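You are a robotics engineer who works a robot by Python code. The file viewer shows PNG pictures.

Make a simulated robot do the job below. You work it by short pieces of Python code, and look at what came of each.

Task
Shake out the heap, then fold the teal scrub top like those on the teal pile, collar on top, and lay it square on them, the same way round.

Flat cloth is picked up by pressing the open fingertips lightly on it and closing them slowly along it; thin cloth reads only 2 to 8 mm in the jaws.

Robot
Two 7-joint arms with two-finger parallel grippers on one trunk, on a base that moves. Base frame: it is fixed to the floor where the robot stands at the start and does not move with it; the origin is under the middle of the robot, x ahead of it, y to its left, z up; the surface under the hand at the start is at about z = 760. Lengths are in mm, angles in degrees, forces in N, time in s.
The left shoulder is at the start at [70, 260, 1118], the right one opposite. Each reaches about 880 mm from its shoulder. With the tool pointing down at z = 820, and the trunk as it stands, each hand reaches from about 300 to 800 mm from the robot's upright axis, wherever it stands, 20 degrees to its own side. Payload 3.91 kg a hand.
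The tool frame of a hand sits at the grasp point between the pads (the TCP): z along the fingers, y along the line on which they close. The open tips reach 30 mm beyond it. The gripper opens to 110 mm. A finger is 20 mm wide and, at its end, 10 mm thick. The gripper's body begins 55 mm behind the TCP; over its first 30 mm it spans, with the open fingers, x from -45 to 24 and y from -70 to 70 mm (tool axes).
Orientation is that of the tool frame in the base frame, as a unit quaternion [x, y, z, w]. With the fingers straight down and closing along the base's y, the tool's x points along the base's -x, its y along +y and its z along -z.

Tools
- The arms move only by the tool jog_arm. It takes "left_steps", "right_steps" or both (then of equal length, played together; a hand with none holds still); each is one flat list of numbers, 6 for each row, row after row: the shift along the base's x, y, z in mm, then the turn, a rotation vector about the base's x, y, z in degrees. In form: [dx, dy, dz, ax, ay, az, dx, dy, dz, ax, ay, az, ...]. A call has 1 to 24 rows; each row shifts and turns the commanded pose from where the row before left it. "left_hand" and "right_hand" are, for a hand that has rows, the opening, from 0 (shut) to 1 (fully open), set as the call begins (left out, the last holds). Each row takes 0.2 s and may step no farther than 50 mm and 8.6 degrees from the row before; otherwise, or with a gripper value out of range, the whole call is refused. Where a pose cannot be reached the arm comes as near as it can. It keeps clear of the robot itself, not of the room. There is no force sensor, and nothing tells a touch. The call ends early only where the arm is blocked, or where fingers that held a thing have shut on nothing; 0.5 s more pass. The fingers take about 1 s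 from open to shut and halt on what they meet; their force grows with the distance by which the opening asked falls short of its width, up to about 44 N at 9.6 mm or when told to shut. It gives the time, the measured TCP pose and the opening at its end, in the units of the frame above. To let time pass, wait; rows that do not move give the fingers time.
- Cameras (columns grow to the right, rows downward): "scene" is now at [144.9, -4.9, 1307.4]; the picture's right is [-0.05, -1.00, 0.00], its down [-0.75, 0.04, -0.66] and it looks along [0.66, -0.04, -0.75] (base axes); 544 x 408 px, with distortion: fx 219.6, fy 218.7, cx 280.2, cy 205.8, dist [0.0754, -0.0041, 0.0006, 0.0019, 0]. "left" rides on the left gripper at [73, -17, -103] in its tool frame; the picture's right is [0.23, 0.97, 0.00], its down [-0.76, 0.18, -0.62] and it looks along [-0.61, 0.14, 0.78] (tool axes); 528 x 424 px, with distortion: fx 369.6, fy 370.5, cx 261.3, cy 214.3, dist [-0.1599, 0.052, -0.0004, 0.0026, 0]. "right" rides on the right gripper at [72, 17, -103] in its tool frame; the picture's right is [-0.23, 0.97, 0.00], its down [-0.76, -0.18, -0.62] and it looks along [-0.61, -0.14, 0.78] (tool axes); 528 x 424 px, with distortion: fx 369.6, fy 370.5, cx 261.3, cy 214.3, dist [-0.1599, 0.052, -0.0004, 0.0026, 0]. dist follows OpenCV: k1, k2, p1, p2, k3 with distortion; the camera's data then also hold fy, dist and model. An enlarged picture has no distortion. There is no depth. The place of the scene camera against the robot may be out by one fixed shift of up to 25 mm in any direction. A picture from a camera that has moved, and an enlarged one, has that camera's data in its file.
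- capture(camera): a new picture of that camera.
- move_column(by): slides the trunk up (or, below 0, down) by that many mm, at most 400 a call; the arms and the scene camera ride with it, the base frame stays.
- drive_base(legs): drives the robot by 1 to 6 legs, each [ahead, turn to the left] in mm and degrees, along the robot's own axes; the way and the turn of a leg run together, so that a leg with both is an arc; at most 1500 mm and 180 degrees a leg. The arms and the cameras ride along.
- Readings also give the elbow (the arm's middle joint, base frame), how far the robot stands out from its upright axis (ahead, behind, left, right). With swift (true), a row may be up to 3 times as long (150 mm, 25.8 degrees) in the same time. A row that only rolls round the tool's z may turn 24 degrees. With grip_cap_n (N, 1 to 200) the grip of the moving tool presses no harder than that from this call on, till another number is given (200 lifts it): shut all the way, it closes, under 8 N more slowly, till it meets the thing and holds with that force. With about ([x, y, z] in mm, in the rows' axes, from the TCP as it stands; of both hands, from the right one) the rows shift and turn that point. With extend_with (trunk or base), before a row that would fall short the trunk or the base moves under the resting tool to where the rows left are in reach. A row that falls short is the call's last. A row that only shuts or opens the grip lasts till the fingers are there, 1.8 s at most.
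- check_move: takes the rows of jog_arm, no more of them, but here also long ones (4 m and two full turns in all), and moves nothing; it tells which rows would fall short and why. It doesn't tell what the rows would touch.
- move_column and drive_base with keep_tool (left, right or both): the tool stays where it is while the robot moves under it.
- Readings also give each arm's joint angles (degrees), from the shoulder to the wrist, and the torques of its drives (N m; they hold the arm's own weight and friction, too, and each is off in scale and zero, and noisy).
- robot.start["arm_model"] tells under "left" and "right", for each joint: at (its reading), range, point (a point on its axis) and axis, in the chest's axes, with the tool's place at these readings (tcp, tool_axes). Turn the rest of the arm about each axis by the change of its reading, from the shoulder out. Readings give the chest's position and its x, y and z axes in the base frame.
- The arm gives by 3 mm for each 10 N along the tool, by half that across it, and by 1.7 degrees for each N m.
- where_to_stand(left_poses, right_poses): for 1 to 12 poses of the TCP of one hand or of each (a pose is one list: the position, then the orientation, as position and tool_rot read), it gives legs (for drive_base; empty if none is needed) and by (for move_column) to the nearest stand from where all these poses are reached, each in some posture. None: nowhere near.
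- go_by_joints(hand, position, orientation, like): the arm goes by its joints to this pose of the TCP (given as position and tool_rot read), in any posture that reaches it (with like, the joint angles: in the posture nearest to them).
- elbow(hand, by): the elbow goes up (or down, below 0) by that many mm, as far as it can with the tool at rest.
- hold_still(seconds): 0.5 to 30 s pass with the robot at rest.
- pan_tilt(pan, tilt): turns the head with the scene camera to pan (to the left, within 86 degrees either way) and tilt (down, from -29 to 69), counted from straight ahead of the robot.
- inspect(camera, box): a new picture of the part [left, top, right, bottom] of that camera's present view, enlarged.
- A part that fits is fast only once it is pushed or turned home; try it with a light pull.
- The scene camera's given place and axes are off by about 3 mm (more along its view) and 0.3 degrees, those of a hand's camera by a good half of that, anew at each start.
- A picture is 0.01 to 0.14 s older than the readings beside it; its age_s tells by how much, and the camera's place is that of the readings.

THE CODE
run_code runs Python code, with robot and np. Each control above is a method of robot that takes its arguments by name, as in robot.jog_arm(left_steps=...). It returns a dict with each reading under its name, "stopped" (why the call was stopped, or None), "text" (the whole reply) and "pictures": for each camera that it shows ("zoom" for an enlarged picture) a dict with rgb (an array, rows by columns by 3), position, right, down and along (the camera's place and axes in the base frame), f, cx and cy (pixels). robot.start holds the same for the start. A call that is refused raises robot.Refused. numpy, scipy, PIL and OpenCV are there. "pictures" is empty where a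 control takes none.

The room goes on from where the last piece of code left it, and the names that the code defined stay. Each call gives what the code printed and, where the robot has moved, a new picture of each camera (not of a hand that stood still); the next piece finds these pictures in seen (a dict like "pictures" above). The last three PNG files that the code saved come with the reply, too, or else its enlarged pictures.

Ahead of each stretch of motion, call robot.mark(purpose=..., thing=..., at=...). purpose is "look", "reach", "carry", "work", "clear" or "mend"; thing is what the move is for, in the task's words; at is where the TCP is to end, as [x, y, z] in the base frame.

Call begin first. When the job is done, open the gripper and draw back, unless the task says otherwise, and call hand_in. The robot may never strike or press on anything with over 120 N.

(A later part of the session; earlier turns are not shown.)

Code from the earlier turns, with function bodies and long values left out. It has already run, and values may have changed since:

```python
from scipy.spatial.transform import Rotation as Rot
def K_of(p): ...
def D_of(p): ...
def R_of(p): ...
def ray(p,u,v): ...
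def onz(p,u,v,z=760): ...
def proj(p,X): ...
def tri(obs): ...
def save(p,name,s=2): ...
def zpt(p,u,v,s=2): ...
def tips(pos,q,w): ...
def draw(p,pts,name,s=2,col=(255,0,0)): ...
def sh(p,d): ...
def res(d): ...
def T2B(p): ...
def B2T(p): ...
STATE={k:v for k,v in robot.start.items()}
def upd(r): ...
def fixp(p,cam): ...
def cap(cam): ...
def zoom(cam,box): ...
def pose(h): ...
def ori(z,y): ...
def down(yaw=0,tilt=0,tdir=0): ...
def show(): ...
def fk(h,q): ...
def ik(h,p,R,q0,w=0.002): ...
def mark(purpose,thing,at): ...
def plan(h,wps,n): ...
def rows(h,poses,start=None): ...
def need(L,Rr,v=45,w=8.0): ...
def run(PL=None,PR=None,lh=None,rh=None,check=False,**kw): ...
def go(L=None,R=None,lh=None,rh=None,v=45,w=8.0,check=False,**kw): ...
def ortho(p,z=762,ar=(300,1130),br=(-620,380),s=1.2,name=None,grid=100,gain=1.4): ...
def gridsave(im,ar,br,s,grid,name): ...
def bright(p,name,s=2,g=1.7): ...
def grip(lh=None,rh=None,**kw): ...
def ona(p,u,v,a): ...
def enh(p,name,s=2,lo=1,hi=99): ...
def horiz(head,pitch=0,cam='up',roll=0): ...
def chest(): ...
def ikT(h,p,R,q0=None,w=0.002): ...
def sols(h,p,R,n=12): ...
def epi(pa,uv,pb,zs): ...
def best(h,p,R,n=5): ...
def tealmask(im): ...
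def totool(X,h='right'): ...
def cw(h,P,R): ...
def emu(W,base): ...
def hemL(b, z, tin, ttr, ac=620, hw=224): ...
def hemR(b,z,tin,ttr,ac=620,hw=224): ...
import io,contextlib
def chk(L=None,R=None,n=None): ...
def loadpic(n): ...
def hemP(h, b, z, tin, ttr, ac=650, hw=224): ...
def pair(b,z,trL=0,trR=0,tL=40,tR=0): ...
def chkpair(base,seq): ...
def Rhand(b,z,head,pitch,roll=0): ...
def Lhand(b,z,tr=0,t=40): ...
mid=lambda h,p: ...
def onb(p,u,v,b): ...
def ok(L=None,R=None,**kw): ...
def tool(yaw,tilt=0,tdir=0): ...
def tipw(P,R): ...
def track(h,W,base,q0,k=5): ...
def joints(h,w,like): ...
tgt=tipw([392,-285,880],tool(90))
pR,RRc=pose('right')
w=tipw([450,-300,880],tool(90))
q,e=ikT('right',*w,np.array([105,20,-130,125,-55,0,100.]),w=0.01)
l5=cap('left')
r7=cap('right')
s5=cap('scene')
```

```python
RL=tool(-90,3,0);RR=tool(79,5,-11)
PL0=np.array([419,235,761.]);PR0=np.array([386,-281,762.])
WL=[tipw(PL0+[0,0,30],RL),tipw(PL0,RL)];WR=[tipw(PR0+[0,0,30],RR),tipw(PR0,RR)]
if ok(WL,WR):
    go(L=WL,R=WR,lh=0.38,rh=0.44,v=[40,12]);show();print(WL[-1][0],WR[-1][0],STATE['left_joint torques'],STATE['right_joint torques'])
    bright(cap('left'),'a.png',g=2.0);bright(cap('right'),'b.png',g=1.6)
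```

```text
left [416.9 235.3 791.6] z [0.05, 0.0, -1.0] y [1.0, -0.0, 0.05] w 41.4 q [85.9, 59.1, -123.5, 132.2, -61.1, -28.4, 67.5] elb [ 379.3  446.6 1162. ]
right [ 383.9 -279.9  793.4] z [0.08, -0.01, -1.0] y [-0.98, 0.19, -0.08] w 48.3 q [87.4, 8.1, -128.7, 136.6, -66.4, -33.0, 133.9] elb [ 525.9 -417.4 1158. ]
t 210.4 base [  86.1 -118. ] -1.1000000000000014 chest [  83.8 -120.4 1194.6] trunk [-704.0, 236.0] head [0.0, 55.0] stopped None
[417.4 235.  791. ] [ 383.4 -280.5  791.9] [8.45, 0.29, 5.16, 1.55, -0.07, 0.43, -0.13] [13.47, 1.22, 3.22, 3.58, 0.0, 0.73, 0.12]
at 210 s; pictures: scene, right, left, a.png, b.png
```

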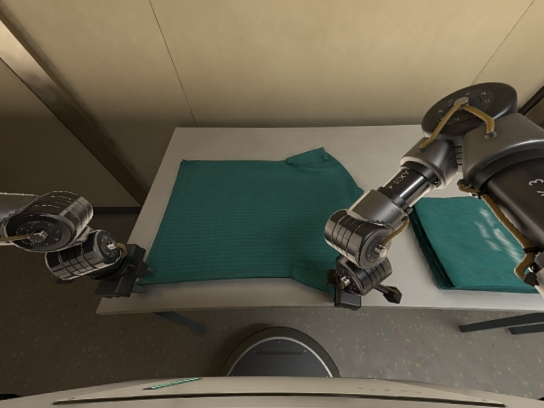

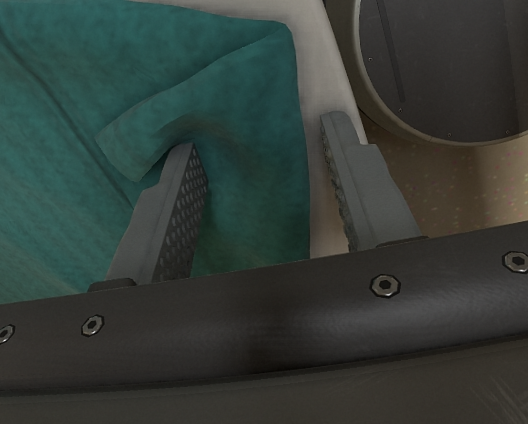

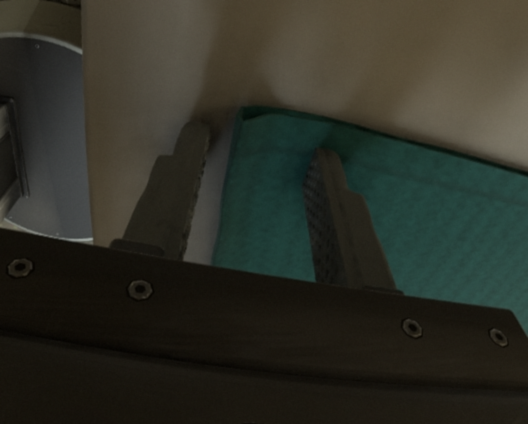

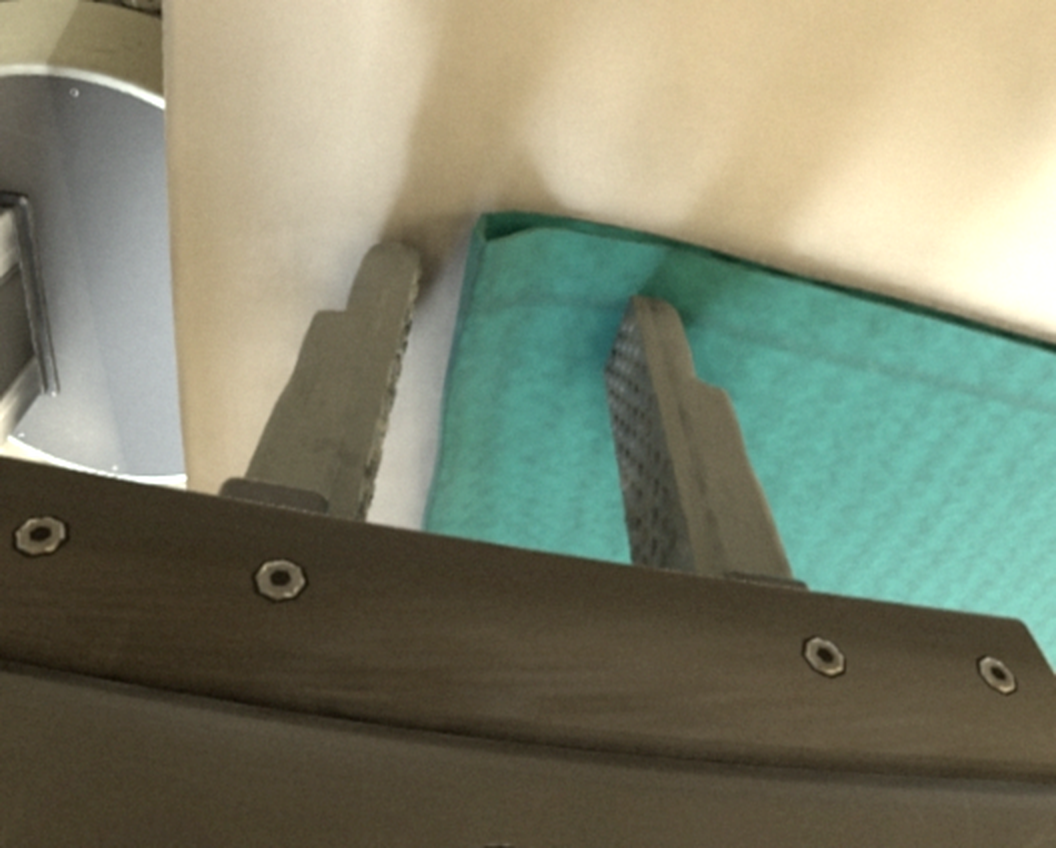

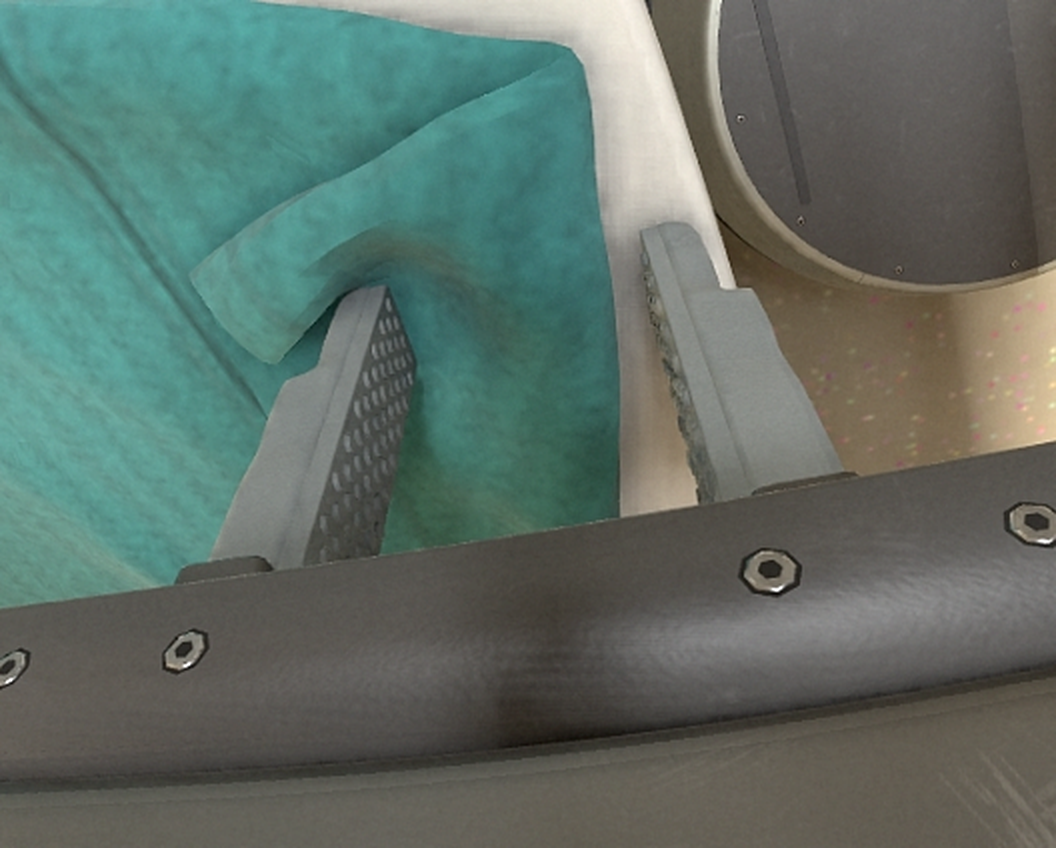

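```python
def pinch(spec,steps=3,press=1.0):
    """spec: hand -> (unit direction toward the pinning finger, final width guess, end orientation or None)"""
    st={h:(pose(h),STATE[h+'_gripper_width']) for h in spec}
    for i in range(1,steps+1):
        a={}
        for h,(d,wf) in spec.items():
            (p,R),w0=st[h];w=w0+(wf-w0)*i/steps
            dp=np.array(d,float)*(w0-wf)/2/steps+(np.array([0,0,-press]) if i==1 else 0)
            a[h+'_steps']=[float(x) for x in list(T2B(dp))+[0,0,0]]+[0]*6*(1 if i<steps else 3)
            a[h+'_hand']=0 if i==steps else float(w/110)
        upd(robot.jog_arm(**a))
pinch({'left':([1,0,0],5),'right':([0.98,-0.19,0],10)});show()
bright(cap('left'),'a.png',g=2.0);bright(cap('right'),'b.png',g=1.6)
```

```text
left [435.4 235.  792. ] z [0.06, 0.0, -1.0] y [1.0, -0.01, 0.06] w 5.2 q [86.4, 58.2, -122.3, 129.2, -61.1, -25.9, 65.9] elb [ 384.3  443.1 1164. ]
right [ 402.5 -283.7  793.8] z [0.09, -0.01, -1.0] y [-0.98, 0.19, -0.09] w 5.2 q [88.2, 11.2, -127.6, 134.1, -65.3, -31.1, 128.4] elb [ 524.2 -437.5 1163. ]
t 213.0 base [  86.  -118.1] -1.1000000000000014 chest [  83.4 -120.3 1194.2] trunk [-704.0, 236.0] head [0.0, 55.0] stopped None
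at 213 s; pictures: scene, right, left, a.png, b.png
```

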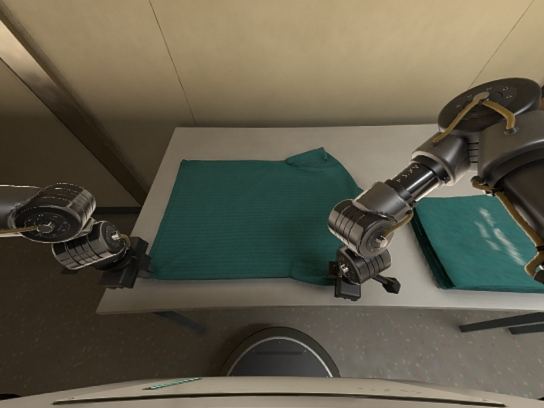

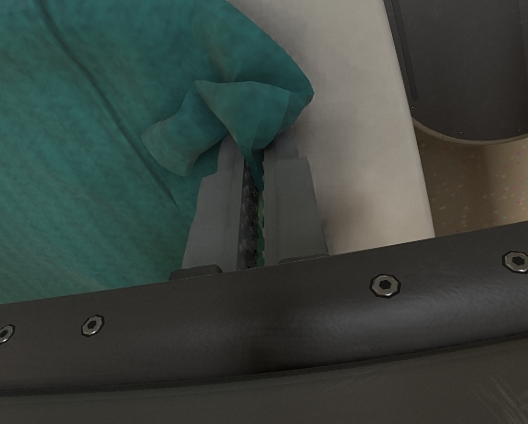

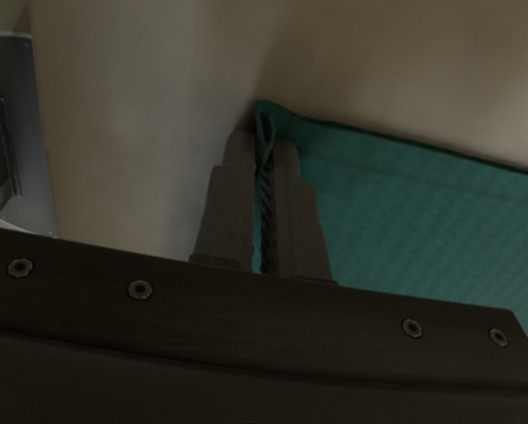

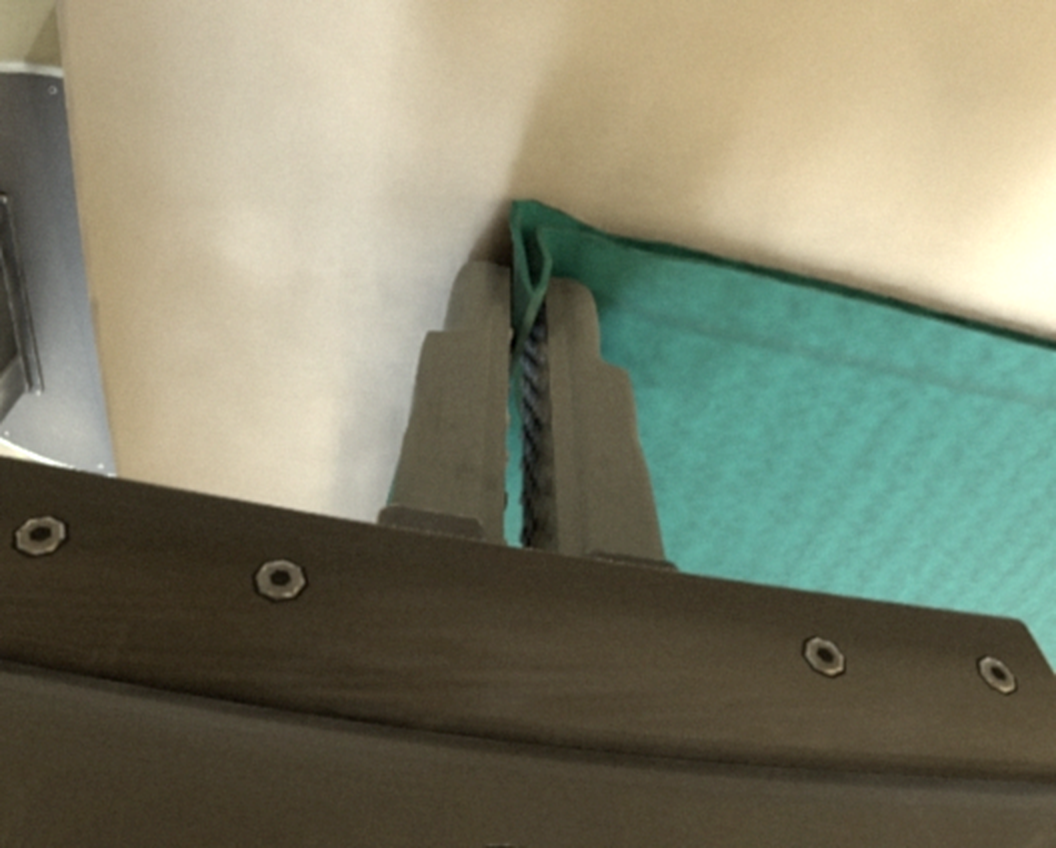

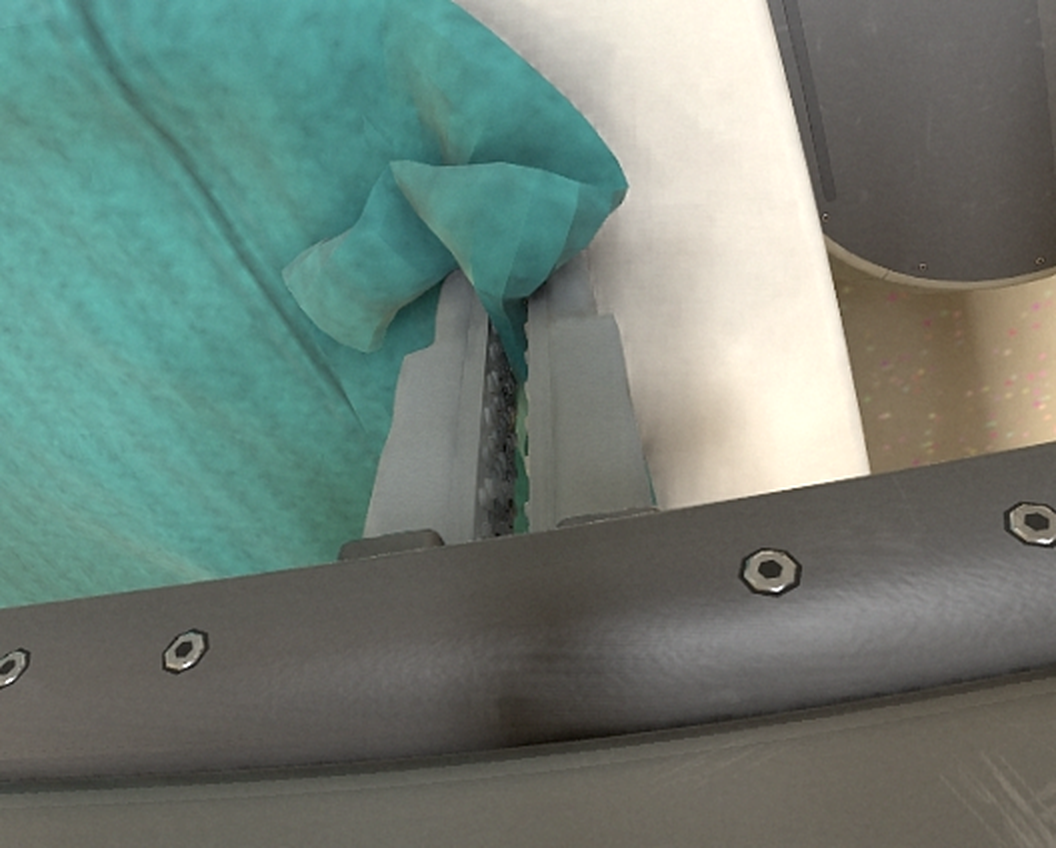

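```python
def tipnow(h): p,R=pose(h);return p+R.apply([0,0,30])
def arc(h,Pend,Rend,height,n,t0=0,t1=1):
    P0=tipnow(h);R0=pose(h)[1];rv=(Rend*R0.inv()).as_rotvec();Pend=np.array(Pend,float);out=[]
    for i in range(1,n+1):
        t=t0+(t1-t0)*i/n;u=(1-np.cos(np.pi*t))/2
        P=P0+(Pend-P0)*u+[0,0,height*np.sin(np.pi*t)]
        out.append(tipw(P,Rot.from_rotvec(rv*t)*R0))
    return out
def okp(PL=None,PR=None):
    with contextlib.redirect_stdout(io.StringIO()) as f: r=run(PL,PR,check=True)
    good='every row is in reach' in r['text']
    if not good: print(f.getvalue())
    return good
PL=arc('left',[568,235,782],tool(-90,25,180),42,12);PR=arc('right',[616,-286,786],tool(100,25,190),72,12)
mark('work','fold the near side of the teal scrub top in',PR[-1][0])
if okp(PL,PR):
    run(PL,PR);show();ortho(cap('scene'),z=768,name='a.png',grid=50)
```

```text
left [581.4 234.6 806.5] z [-0.42, -0.0, -0.91] y [0.91, 0.0, -0.42] w 2.5 q [89.3, 31.2, -124.7, 72.1, -75.5, 26.6, 39.0] elb [ 498.5  307.1 1174. ]
right [ 628.7 -283.7  810.1] z [-0.42, -0.08, -0.91] y [-0.89, -0.16, 0.42] w 4.4 q [90.4, -3.5, -140.4, 53.2, -66.3, 47.5, 44.2] elb [ 526.6 -344.9 1174. ]
t 216.7 base [  86.  -118.1] -1.1000000000000014 chest [  84.5 -120.1 1195.3] trunk [-704.0, 236.0] head [0.0, 55.0] stopped None
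at 217 s; pictures: scene, right, left, a.png
```

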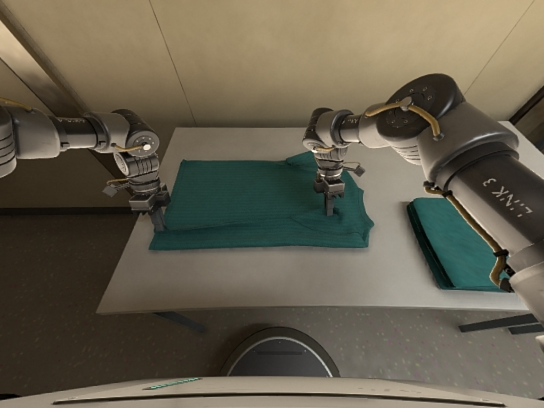

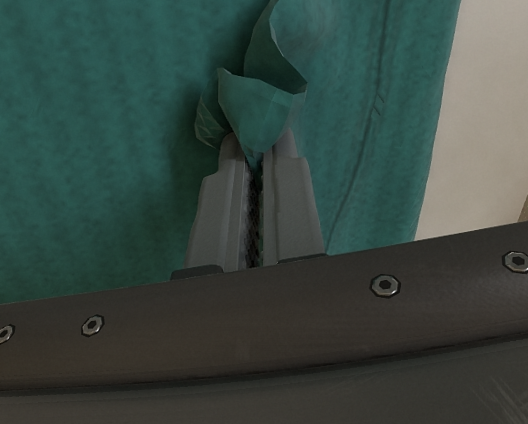

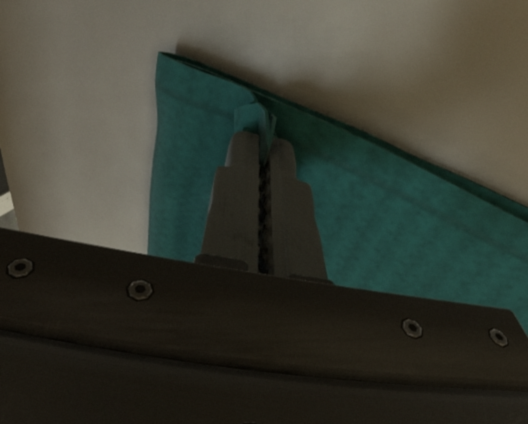

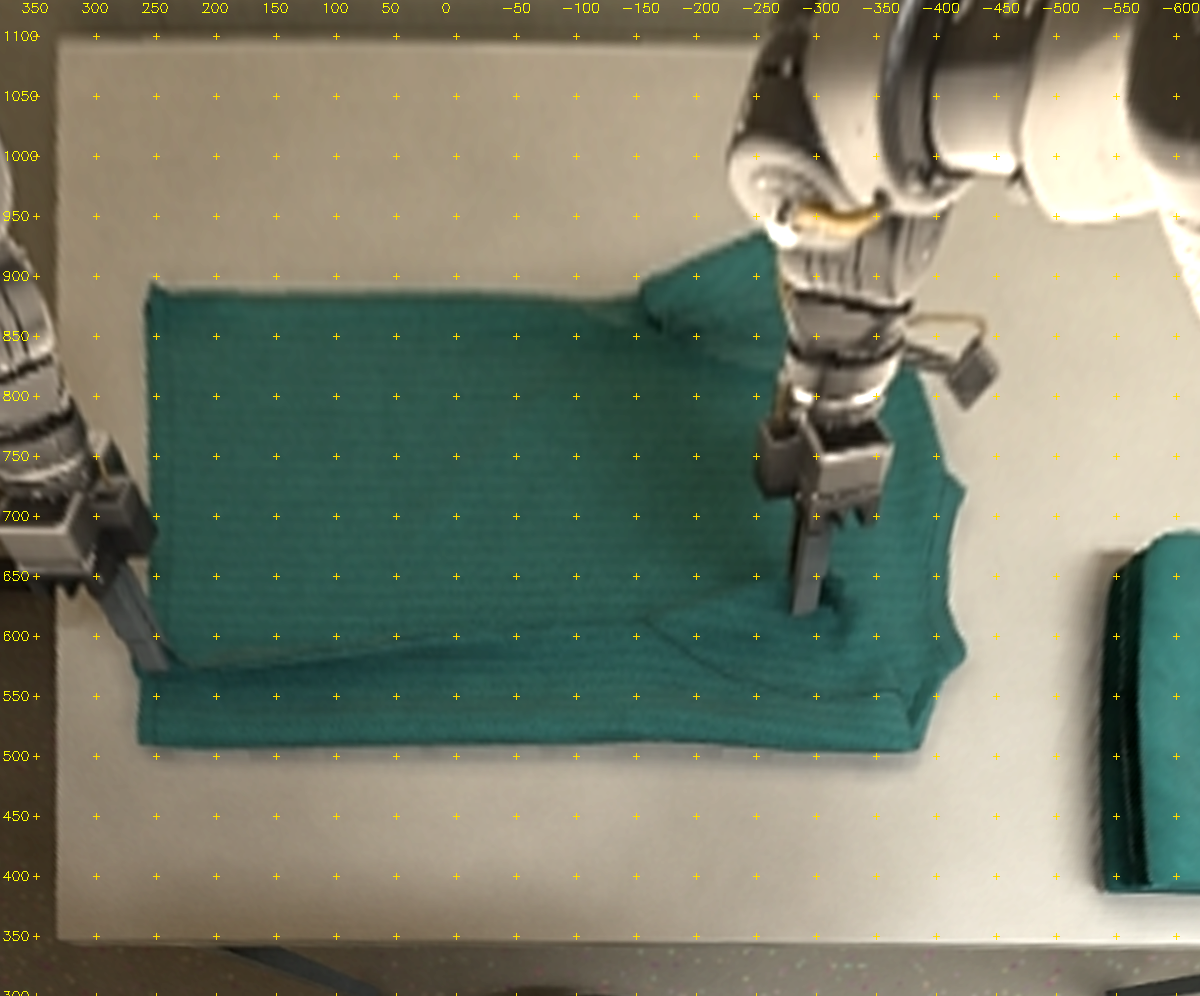

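```python
WL=[tipw([573,234,778],tool(-90,25,180))];WR=[tipw([645,-287,783],tool(100,14,190))]
if ok(WL,WR):
    go(L=WL,R=WR,v=12);show();zz=zoom('scene',[130,170,400,270]);ortho(zz,z=768,ar=(450,760),br=(-460,300),s=1.6,name='a.png',grid=50,gain=1.6)
    bright(cap('left'),'b.png',g=2.2);bright(cap('right'),'c.png',g=1.8)
```

```text
left [584.7 233.6 805.7] z [-0.42, -0.0, -0.91] y [0.91, 0.0, -0.42] w 2.5 q [89.7, 30.3, -126.1, 71.1, -74.7, 27.8, 38.7] elb [ 500.8  302.7 1174. ]
right [ 651.4 -286.3  811.7] z [-0.24, -0.04, -0.97] y [-0.95, -0.17, 0.25] w 4.4 q [91.4, 3.6, -129.3, 61.2, -65.2, 29.9, 47.8] elb [ 529.6 -388.2 1184. ]
t 217.6 base [  86.1 -118. ] -1.1000000000000014 chest [  84.  -120.4 1194.2] trunk [-704.0, 236.0] head [0.0, 55.0] stopped None
at 218 s; pictures: scene, right, left, a.png, b.png, c.png
```

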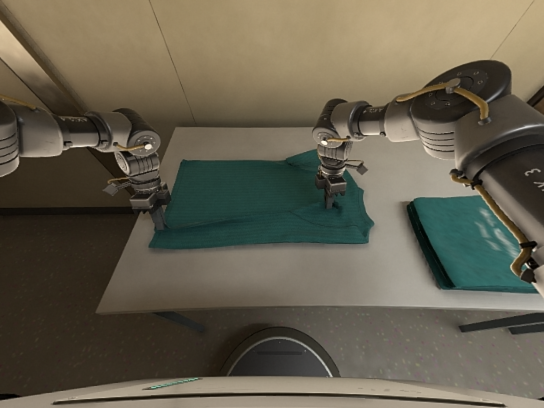

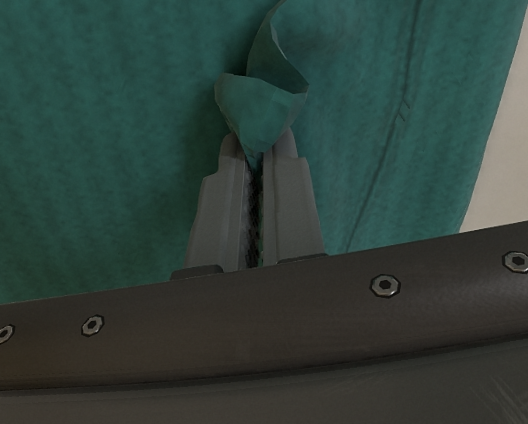

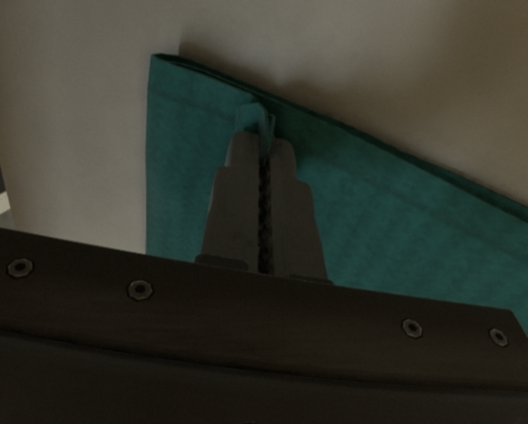

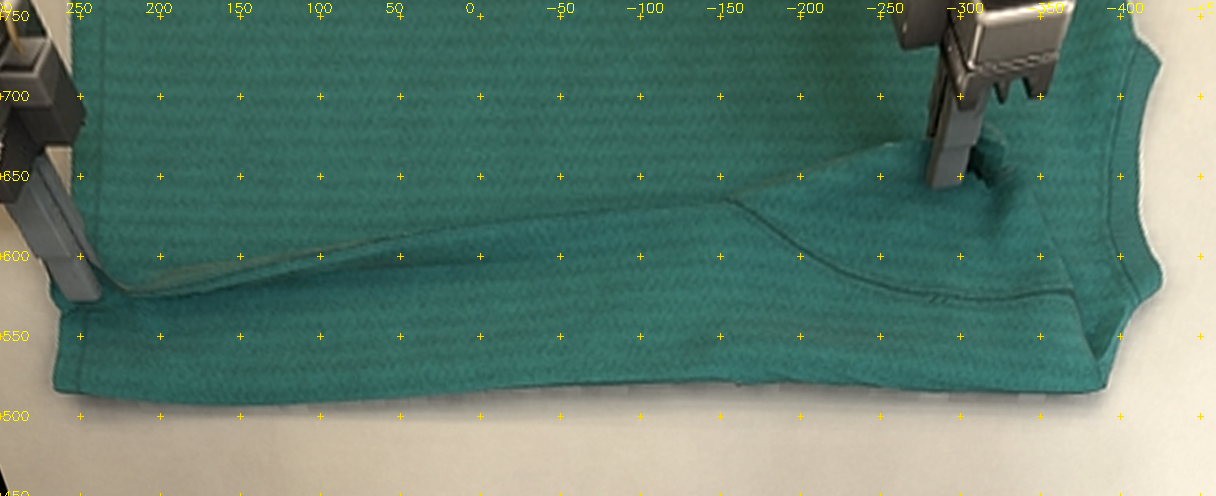

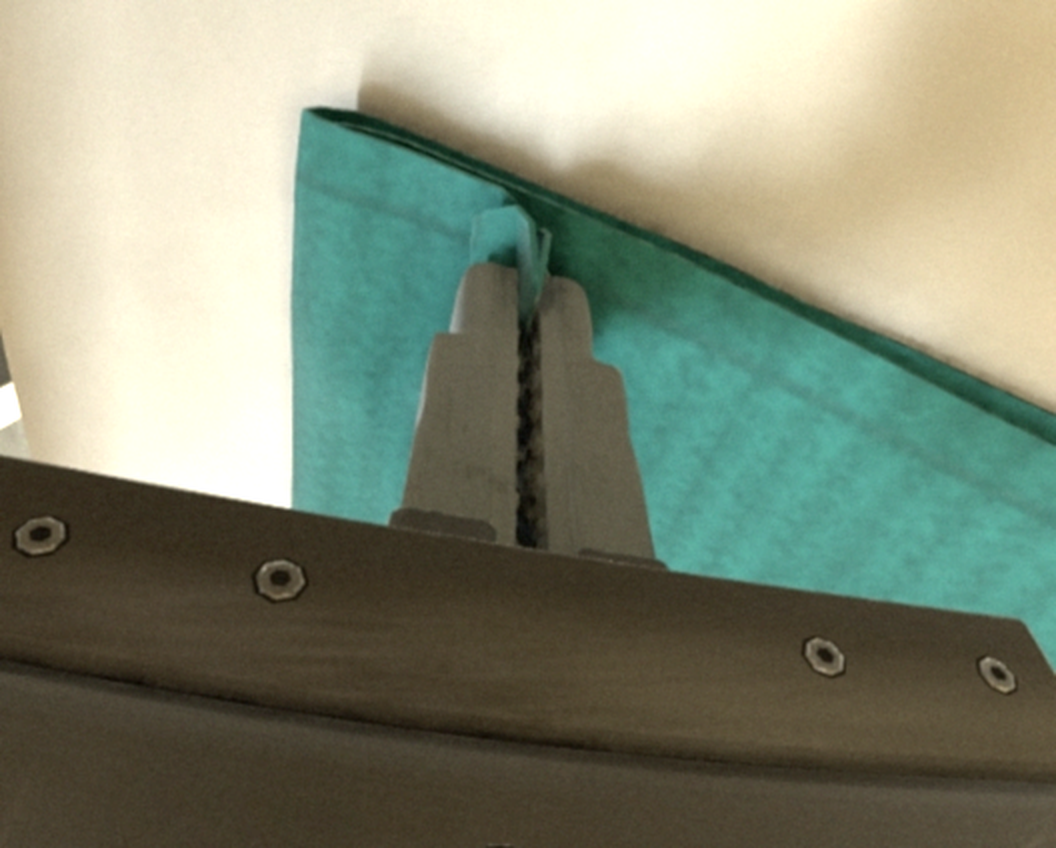

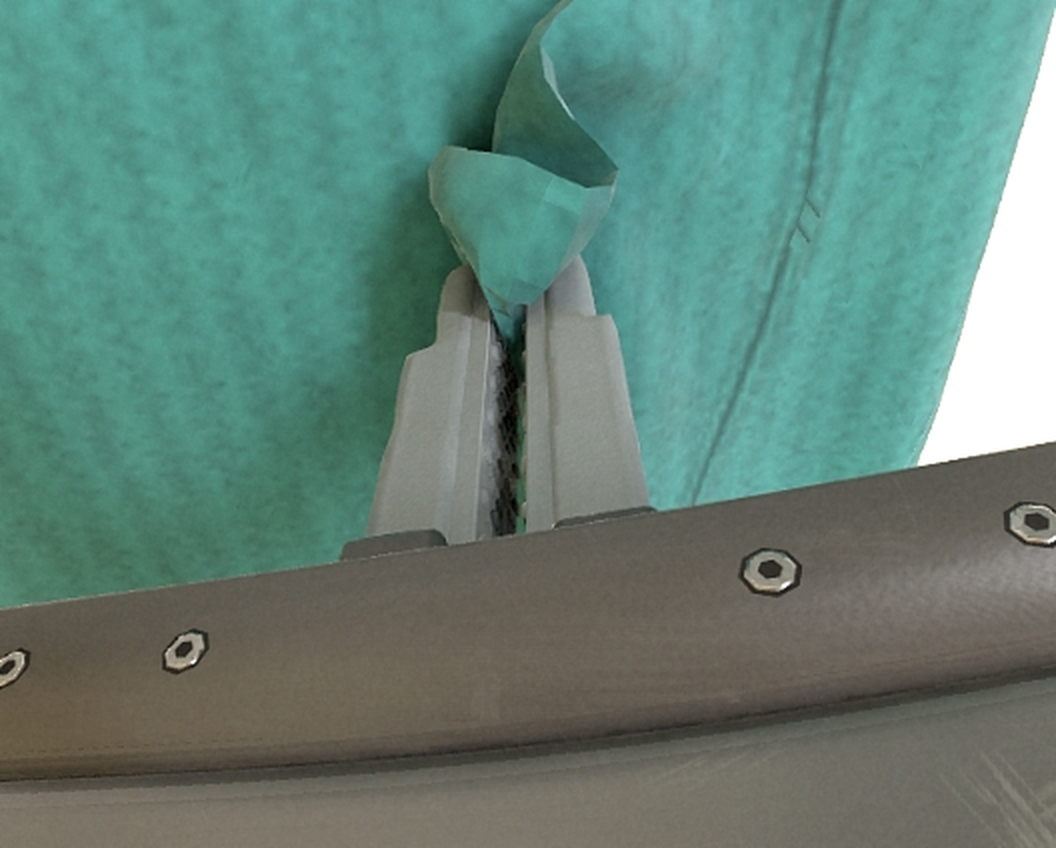

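```python
mark('clear','near side of the teal scrub top',[640,235,900])
grip(lh=0.2,rh=0.24)
WL=[tipw([612,234,779],tool(-90,20,180)),tipw([650,236,870],tool(-90,0,180))];WR=[tipw([682,-288,784],tool(100,5,190)),tipw([700,-290,870],tool(95,0,190))]
if ok(WL,WR):
    go(L=WL,R=WR,v=[16,40]);show();zz=zoom('scene',[130,140,400,270]);ortho(zz,z=768,ar=(450,1000),br=(-460,300),s=1.5,name='a.png',grid=50,gain=1.6)
```

```text
left [649.5 236.1 899.3] z [-0.0, -0.0, -1.0] y [1.0, -0.0, -0.0] w 22.1 q [101.2, 41.2, -117.4, 88.5, -70.1, 9.3, 47.7] elb [ 462.5  362.5 1239. ]
right [ 699.9 -290.3  900. ] z [0.0, -0.0, -1.0] y [-1.0, -0.09, -0.0] w 26.5 q [100.4, 10.8, -121.1, 71.4, -65.1, 18.5, 55.8] elb [ 522.3 -432.2 1246. ]
t 221.8 base [  86.  -118.1] -1.1000000000000014 chest [  84.6 -120.2 1194.1] trunk [-704.0, 236.0] head [0.0, 55.0] stopped None
at 222 s; pictures: scene, right, left, a.png
```

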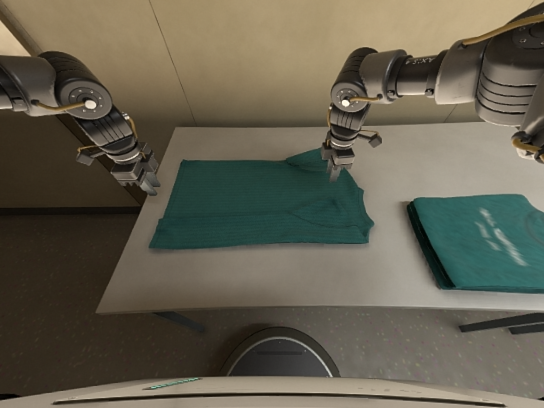

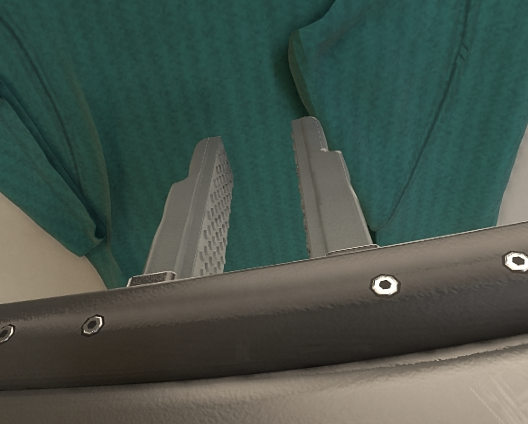

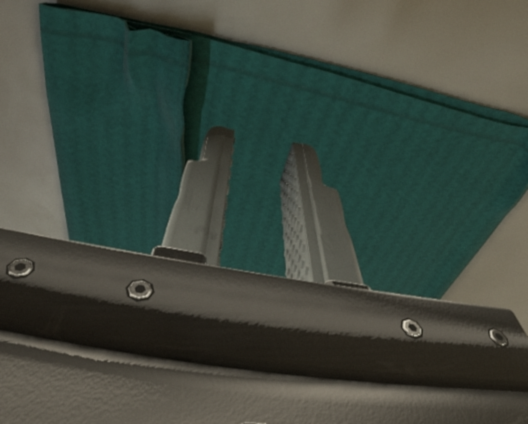

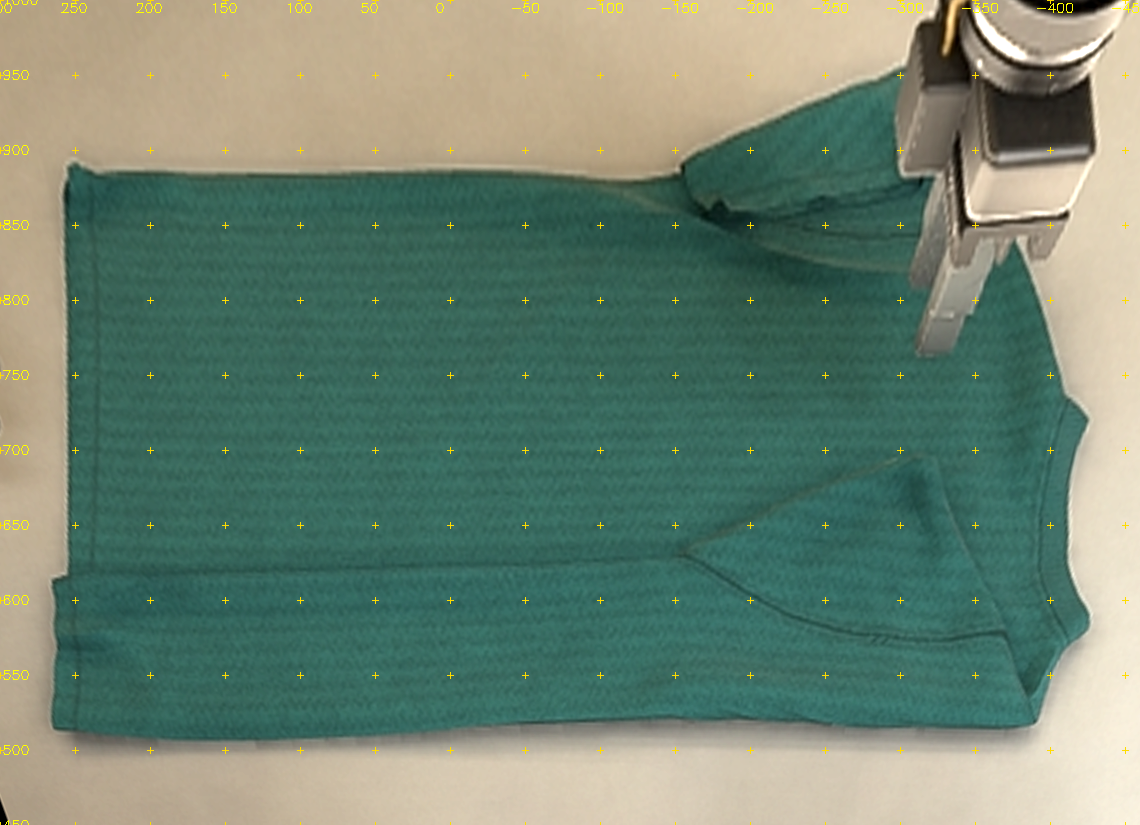

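```python
mark('reach','far side of the teal scrub top',[860,232,790])
r=upd(robot.drive_base(legs=[[0,38],[198,-37]]));print(r['stopped']);show()
WL=[tipw([860,232,850],tool(-90))];WR=[tipw([915,-280,860],tool(70))]
if ok(WL,WR): go(L=WL,R=WR,lh=0.4,rh=0.48);show()
l5=cap('left');r7=cap('right');s5=cap('scene')
ortho(l5,z=766,ar=(740,970),br=(120,330),s=4,name='a.png',grid=20,gain=2.0)
ortho(r7,z=768,ar=(780,1010),br=(-370,-140),s=4,name='b.png',grid=20,gain=1.8)
ortho(s5,z=768,name='c.png',grid=50)
```

```text
None
left [837.3 300.6 899.7] z [-0.0, -0.0, -1.0] y [1.0, 0.0, -0.0] w 22.1 q [101.1, 41.2, -117.3, 88.4, -70.2, 9.2, 47.7] elb [ 649.6  425.3 1239. ]
right [ 890.6 -224.7  900.7] z [0.0, -0.0, -1.0] y [-1.0, -0.1, -0.0] w 26.5 q [100.3, 10.7, -121.0, 71.1, -65.3, 18.7, 55.6] elb [ 714.2 -368.4 1246. ]
t 226.4 base [275.6 -61.8] -0.8000000000000007 chest [ 273.9  -57.8 1194.1] trunk [-704.0, 236.0] head [0.0, 55.1] stopped None
left [860.7 231.  880.8] z [-0.0, -0.0, -1.0] y [1.0, 0.0, -0.0] w 44.1 q [97.0, 31.7, -114.8, 83.1, -69.6, 8.8, 52.5] elb [ 685.1  371.3 1223. ]
right [ 915.3 -281.   889.3] z [-0.0, 0.0, -1.0] y [-0.94, 0.34, 0.0] w 52.5 q [96.9, 14.2, -119.1, 62.0, -68.5, 18.6, 68.8] elb [ 712.7 -390.8 1224. ]
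t 228.3 base [275.6 -61.8] -0.8000000000000007 chest [ 274.4  -58.1 1194.1] trunk [-704.0, 236.0] head [0.0, 55.0] stopped None
at 228 s; pictures: scene, right, left, a.png, b.png, c.png
```

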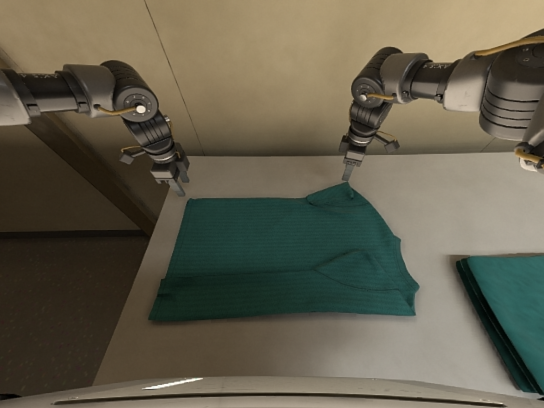

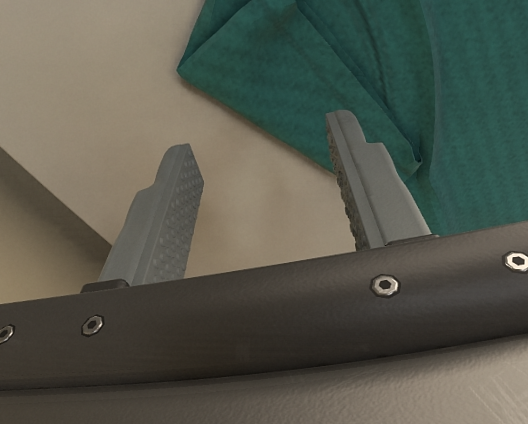

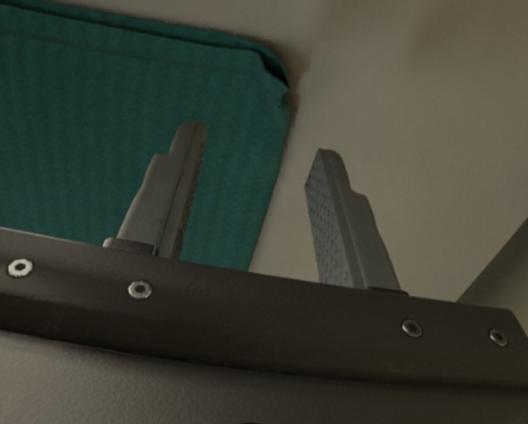

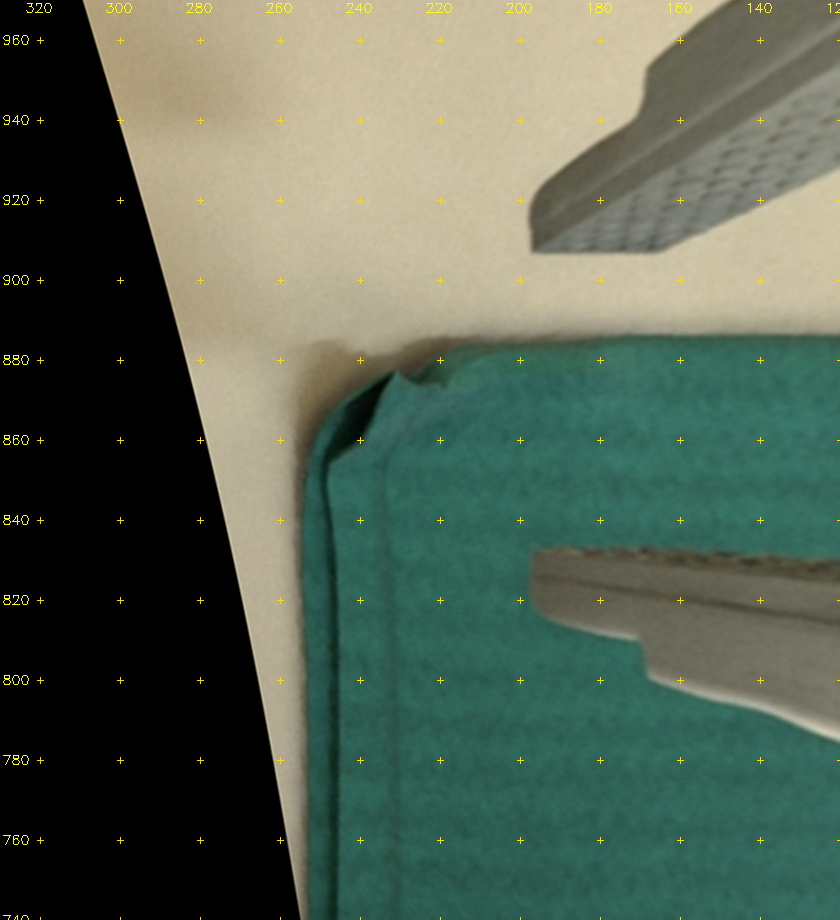

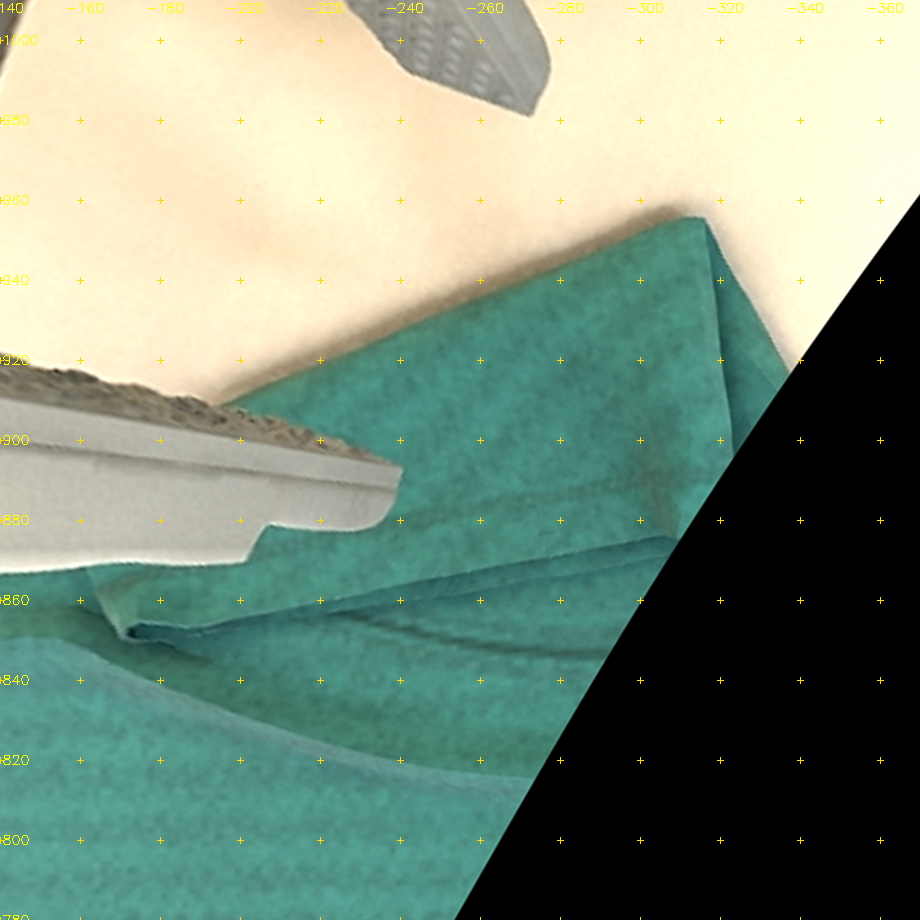

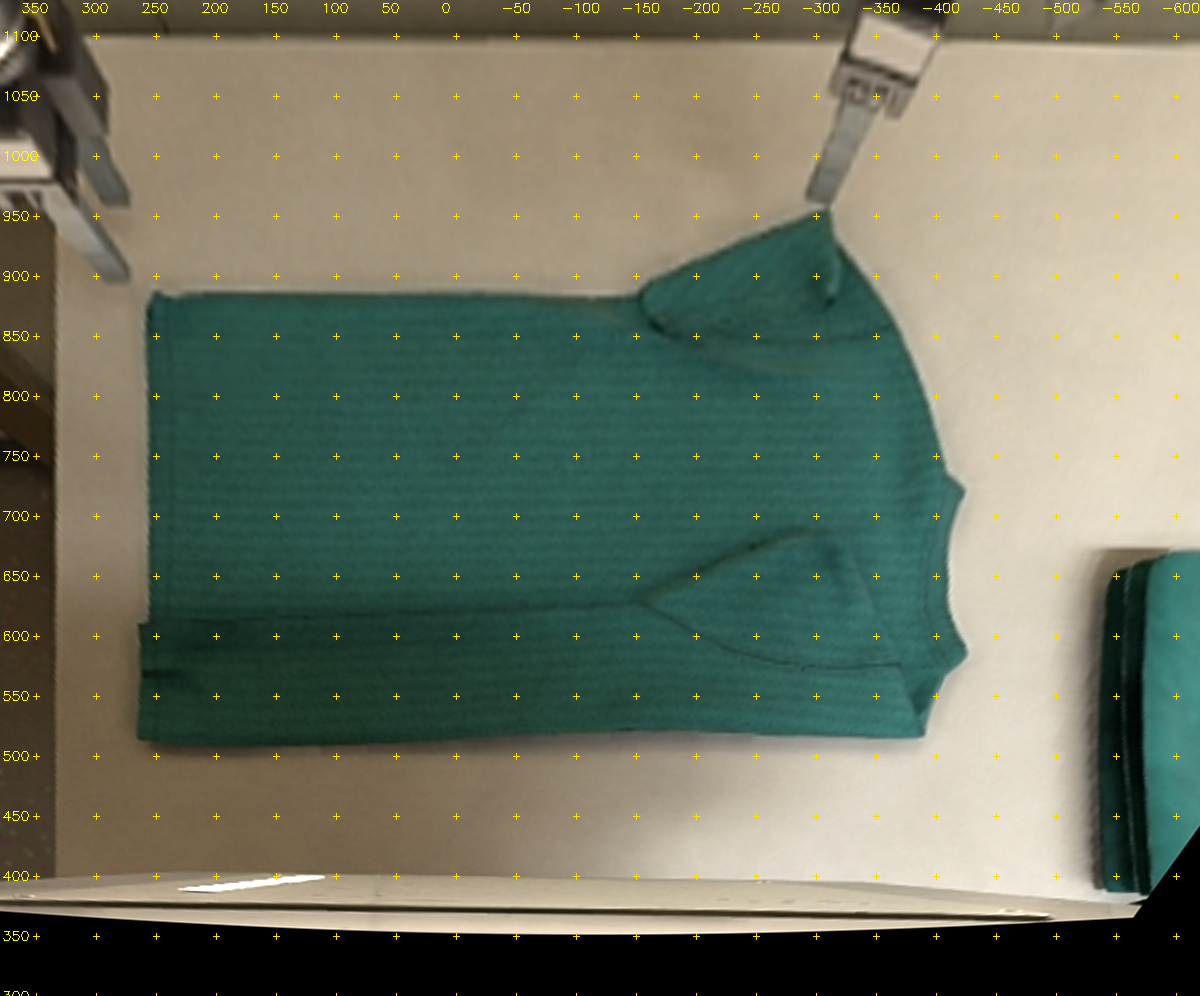

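```python
RL=tool(-90,3,180);RR=tool(112,5,202)
PL0=np.array([869,228,761.]);PR0=np.array([926,-282,762.])
WL=[tipw(PL0+[0,0,32],RL),tipw(PL0,RL)];WR=[tipw(PR0+[0,0,36],RR),tipw(PR0,RR)]
if ok(WL,WR):
    go(L=WL,R=WR,lh=0.38,rh=0.44,v=[40,13]);show();print(WL[-1][0],WR[-1][0])
    bright(cap('left'),'a.png',g=2.0);bright(cap('right'),'b.png',g=1.6)
```

```text
left [869.7 227.8 791.7] z [-0.05, 0.01, -1.0] y [1.0, -0.0, -0.05] w 40.9 q [87.9, 25.3, -119.5, 69.7, -62.8, 9.9, 47.2] elb [ 701.8  333.7 1166. ]
right [ 928.8 -281.3  793.8] z [-0.08, -0.03, -1.0] y [-0.92, -0.37, 0.08] w 48.5 q [84.8, 1.2, -133.9, 33.7, -62.6, 33.5, 18.7] elb [ 716.6 -308.8 1139. ]
t 230.5 base [275.6 -61.8] -0.8000000000000007 chest [ 273.6  -58.2 1194.5] trunk [-704.0, 236.0] head [0.0, 55.0] stopped None
[870.6 228.  791. ] [ 928.4 -281.   791.9]
at 230 s; pictures: scene, right, left, a.png, b.png
```

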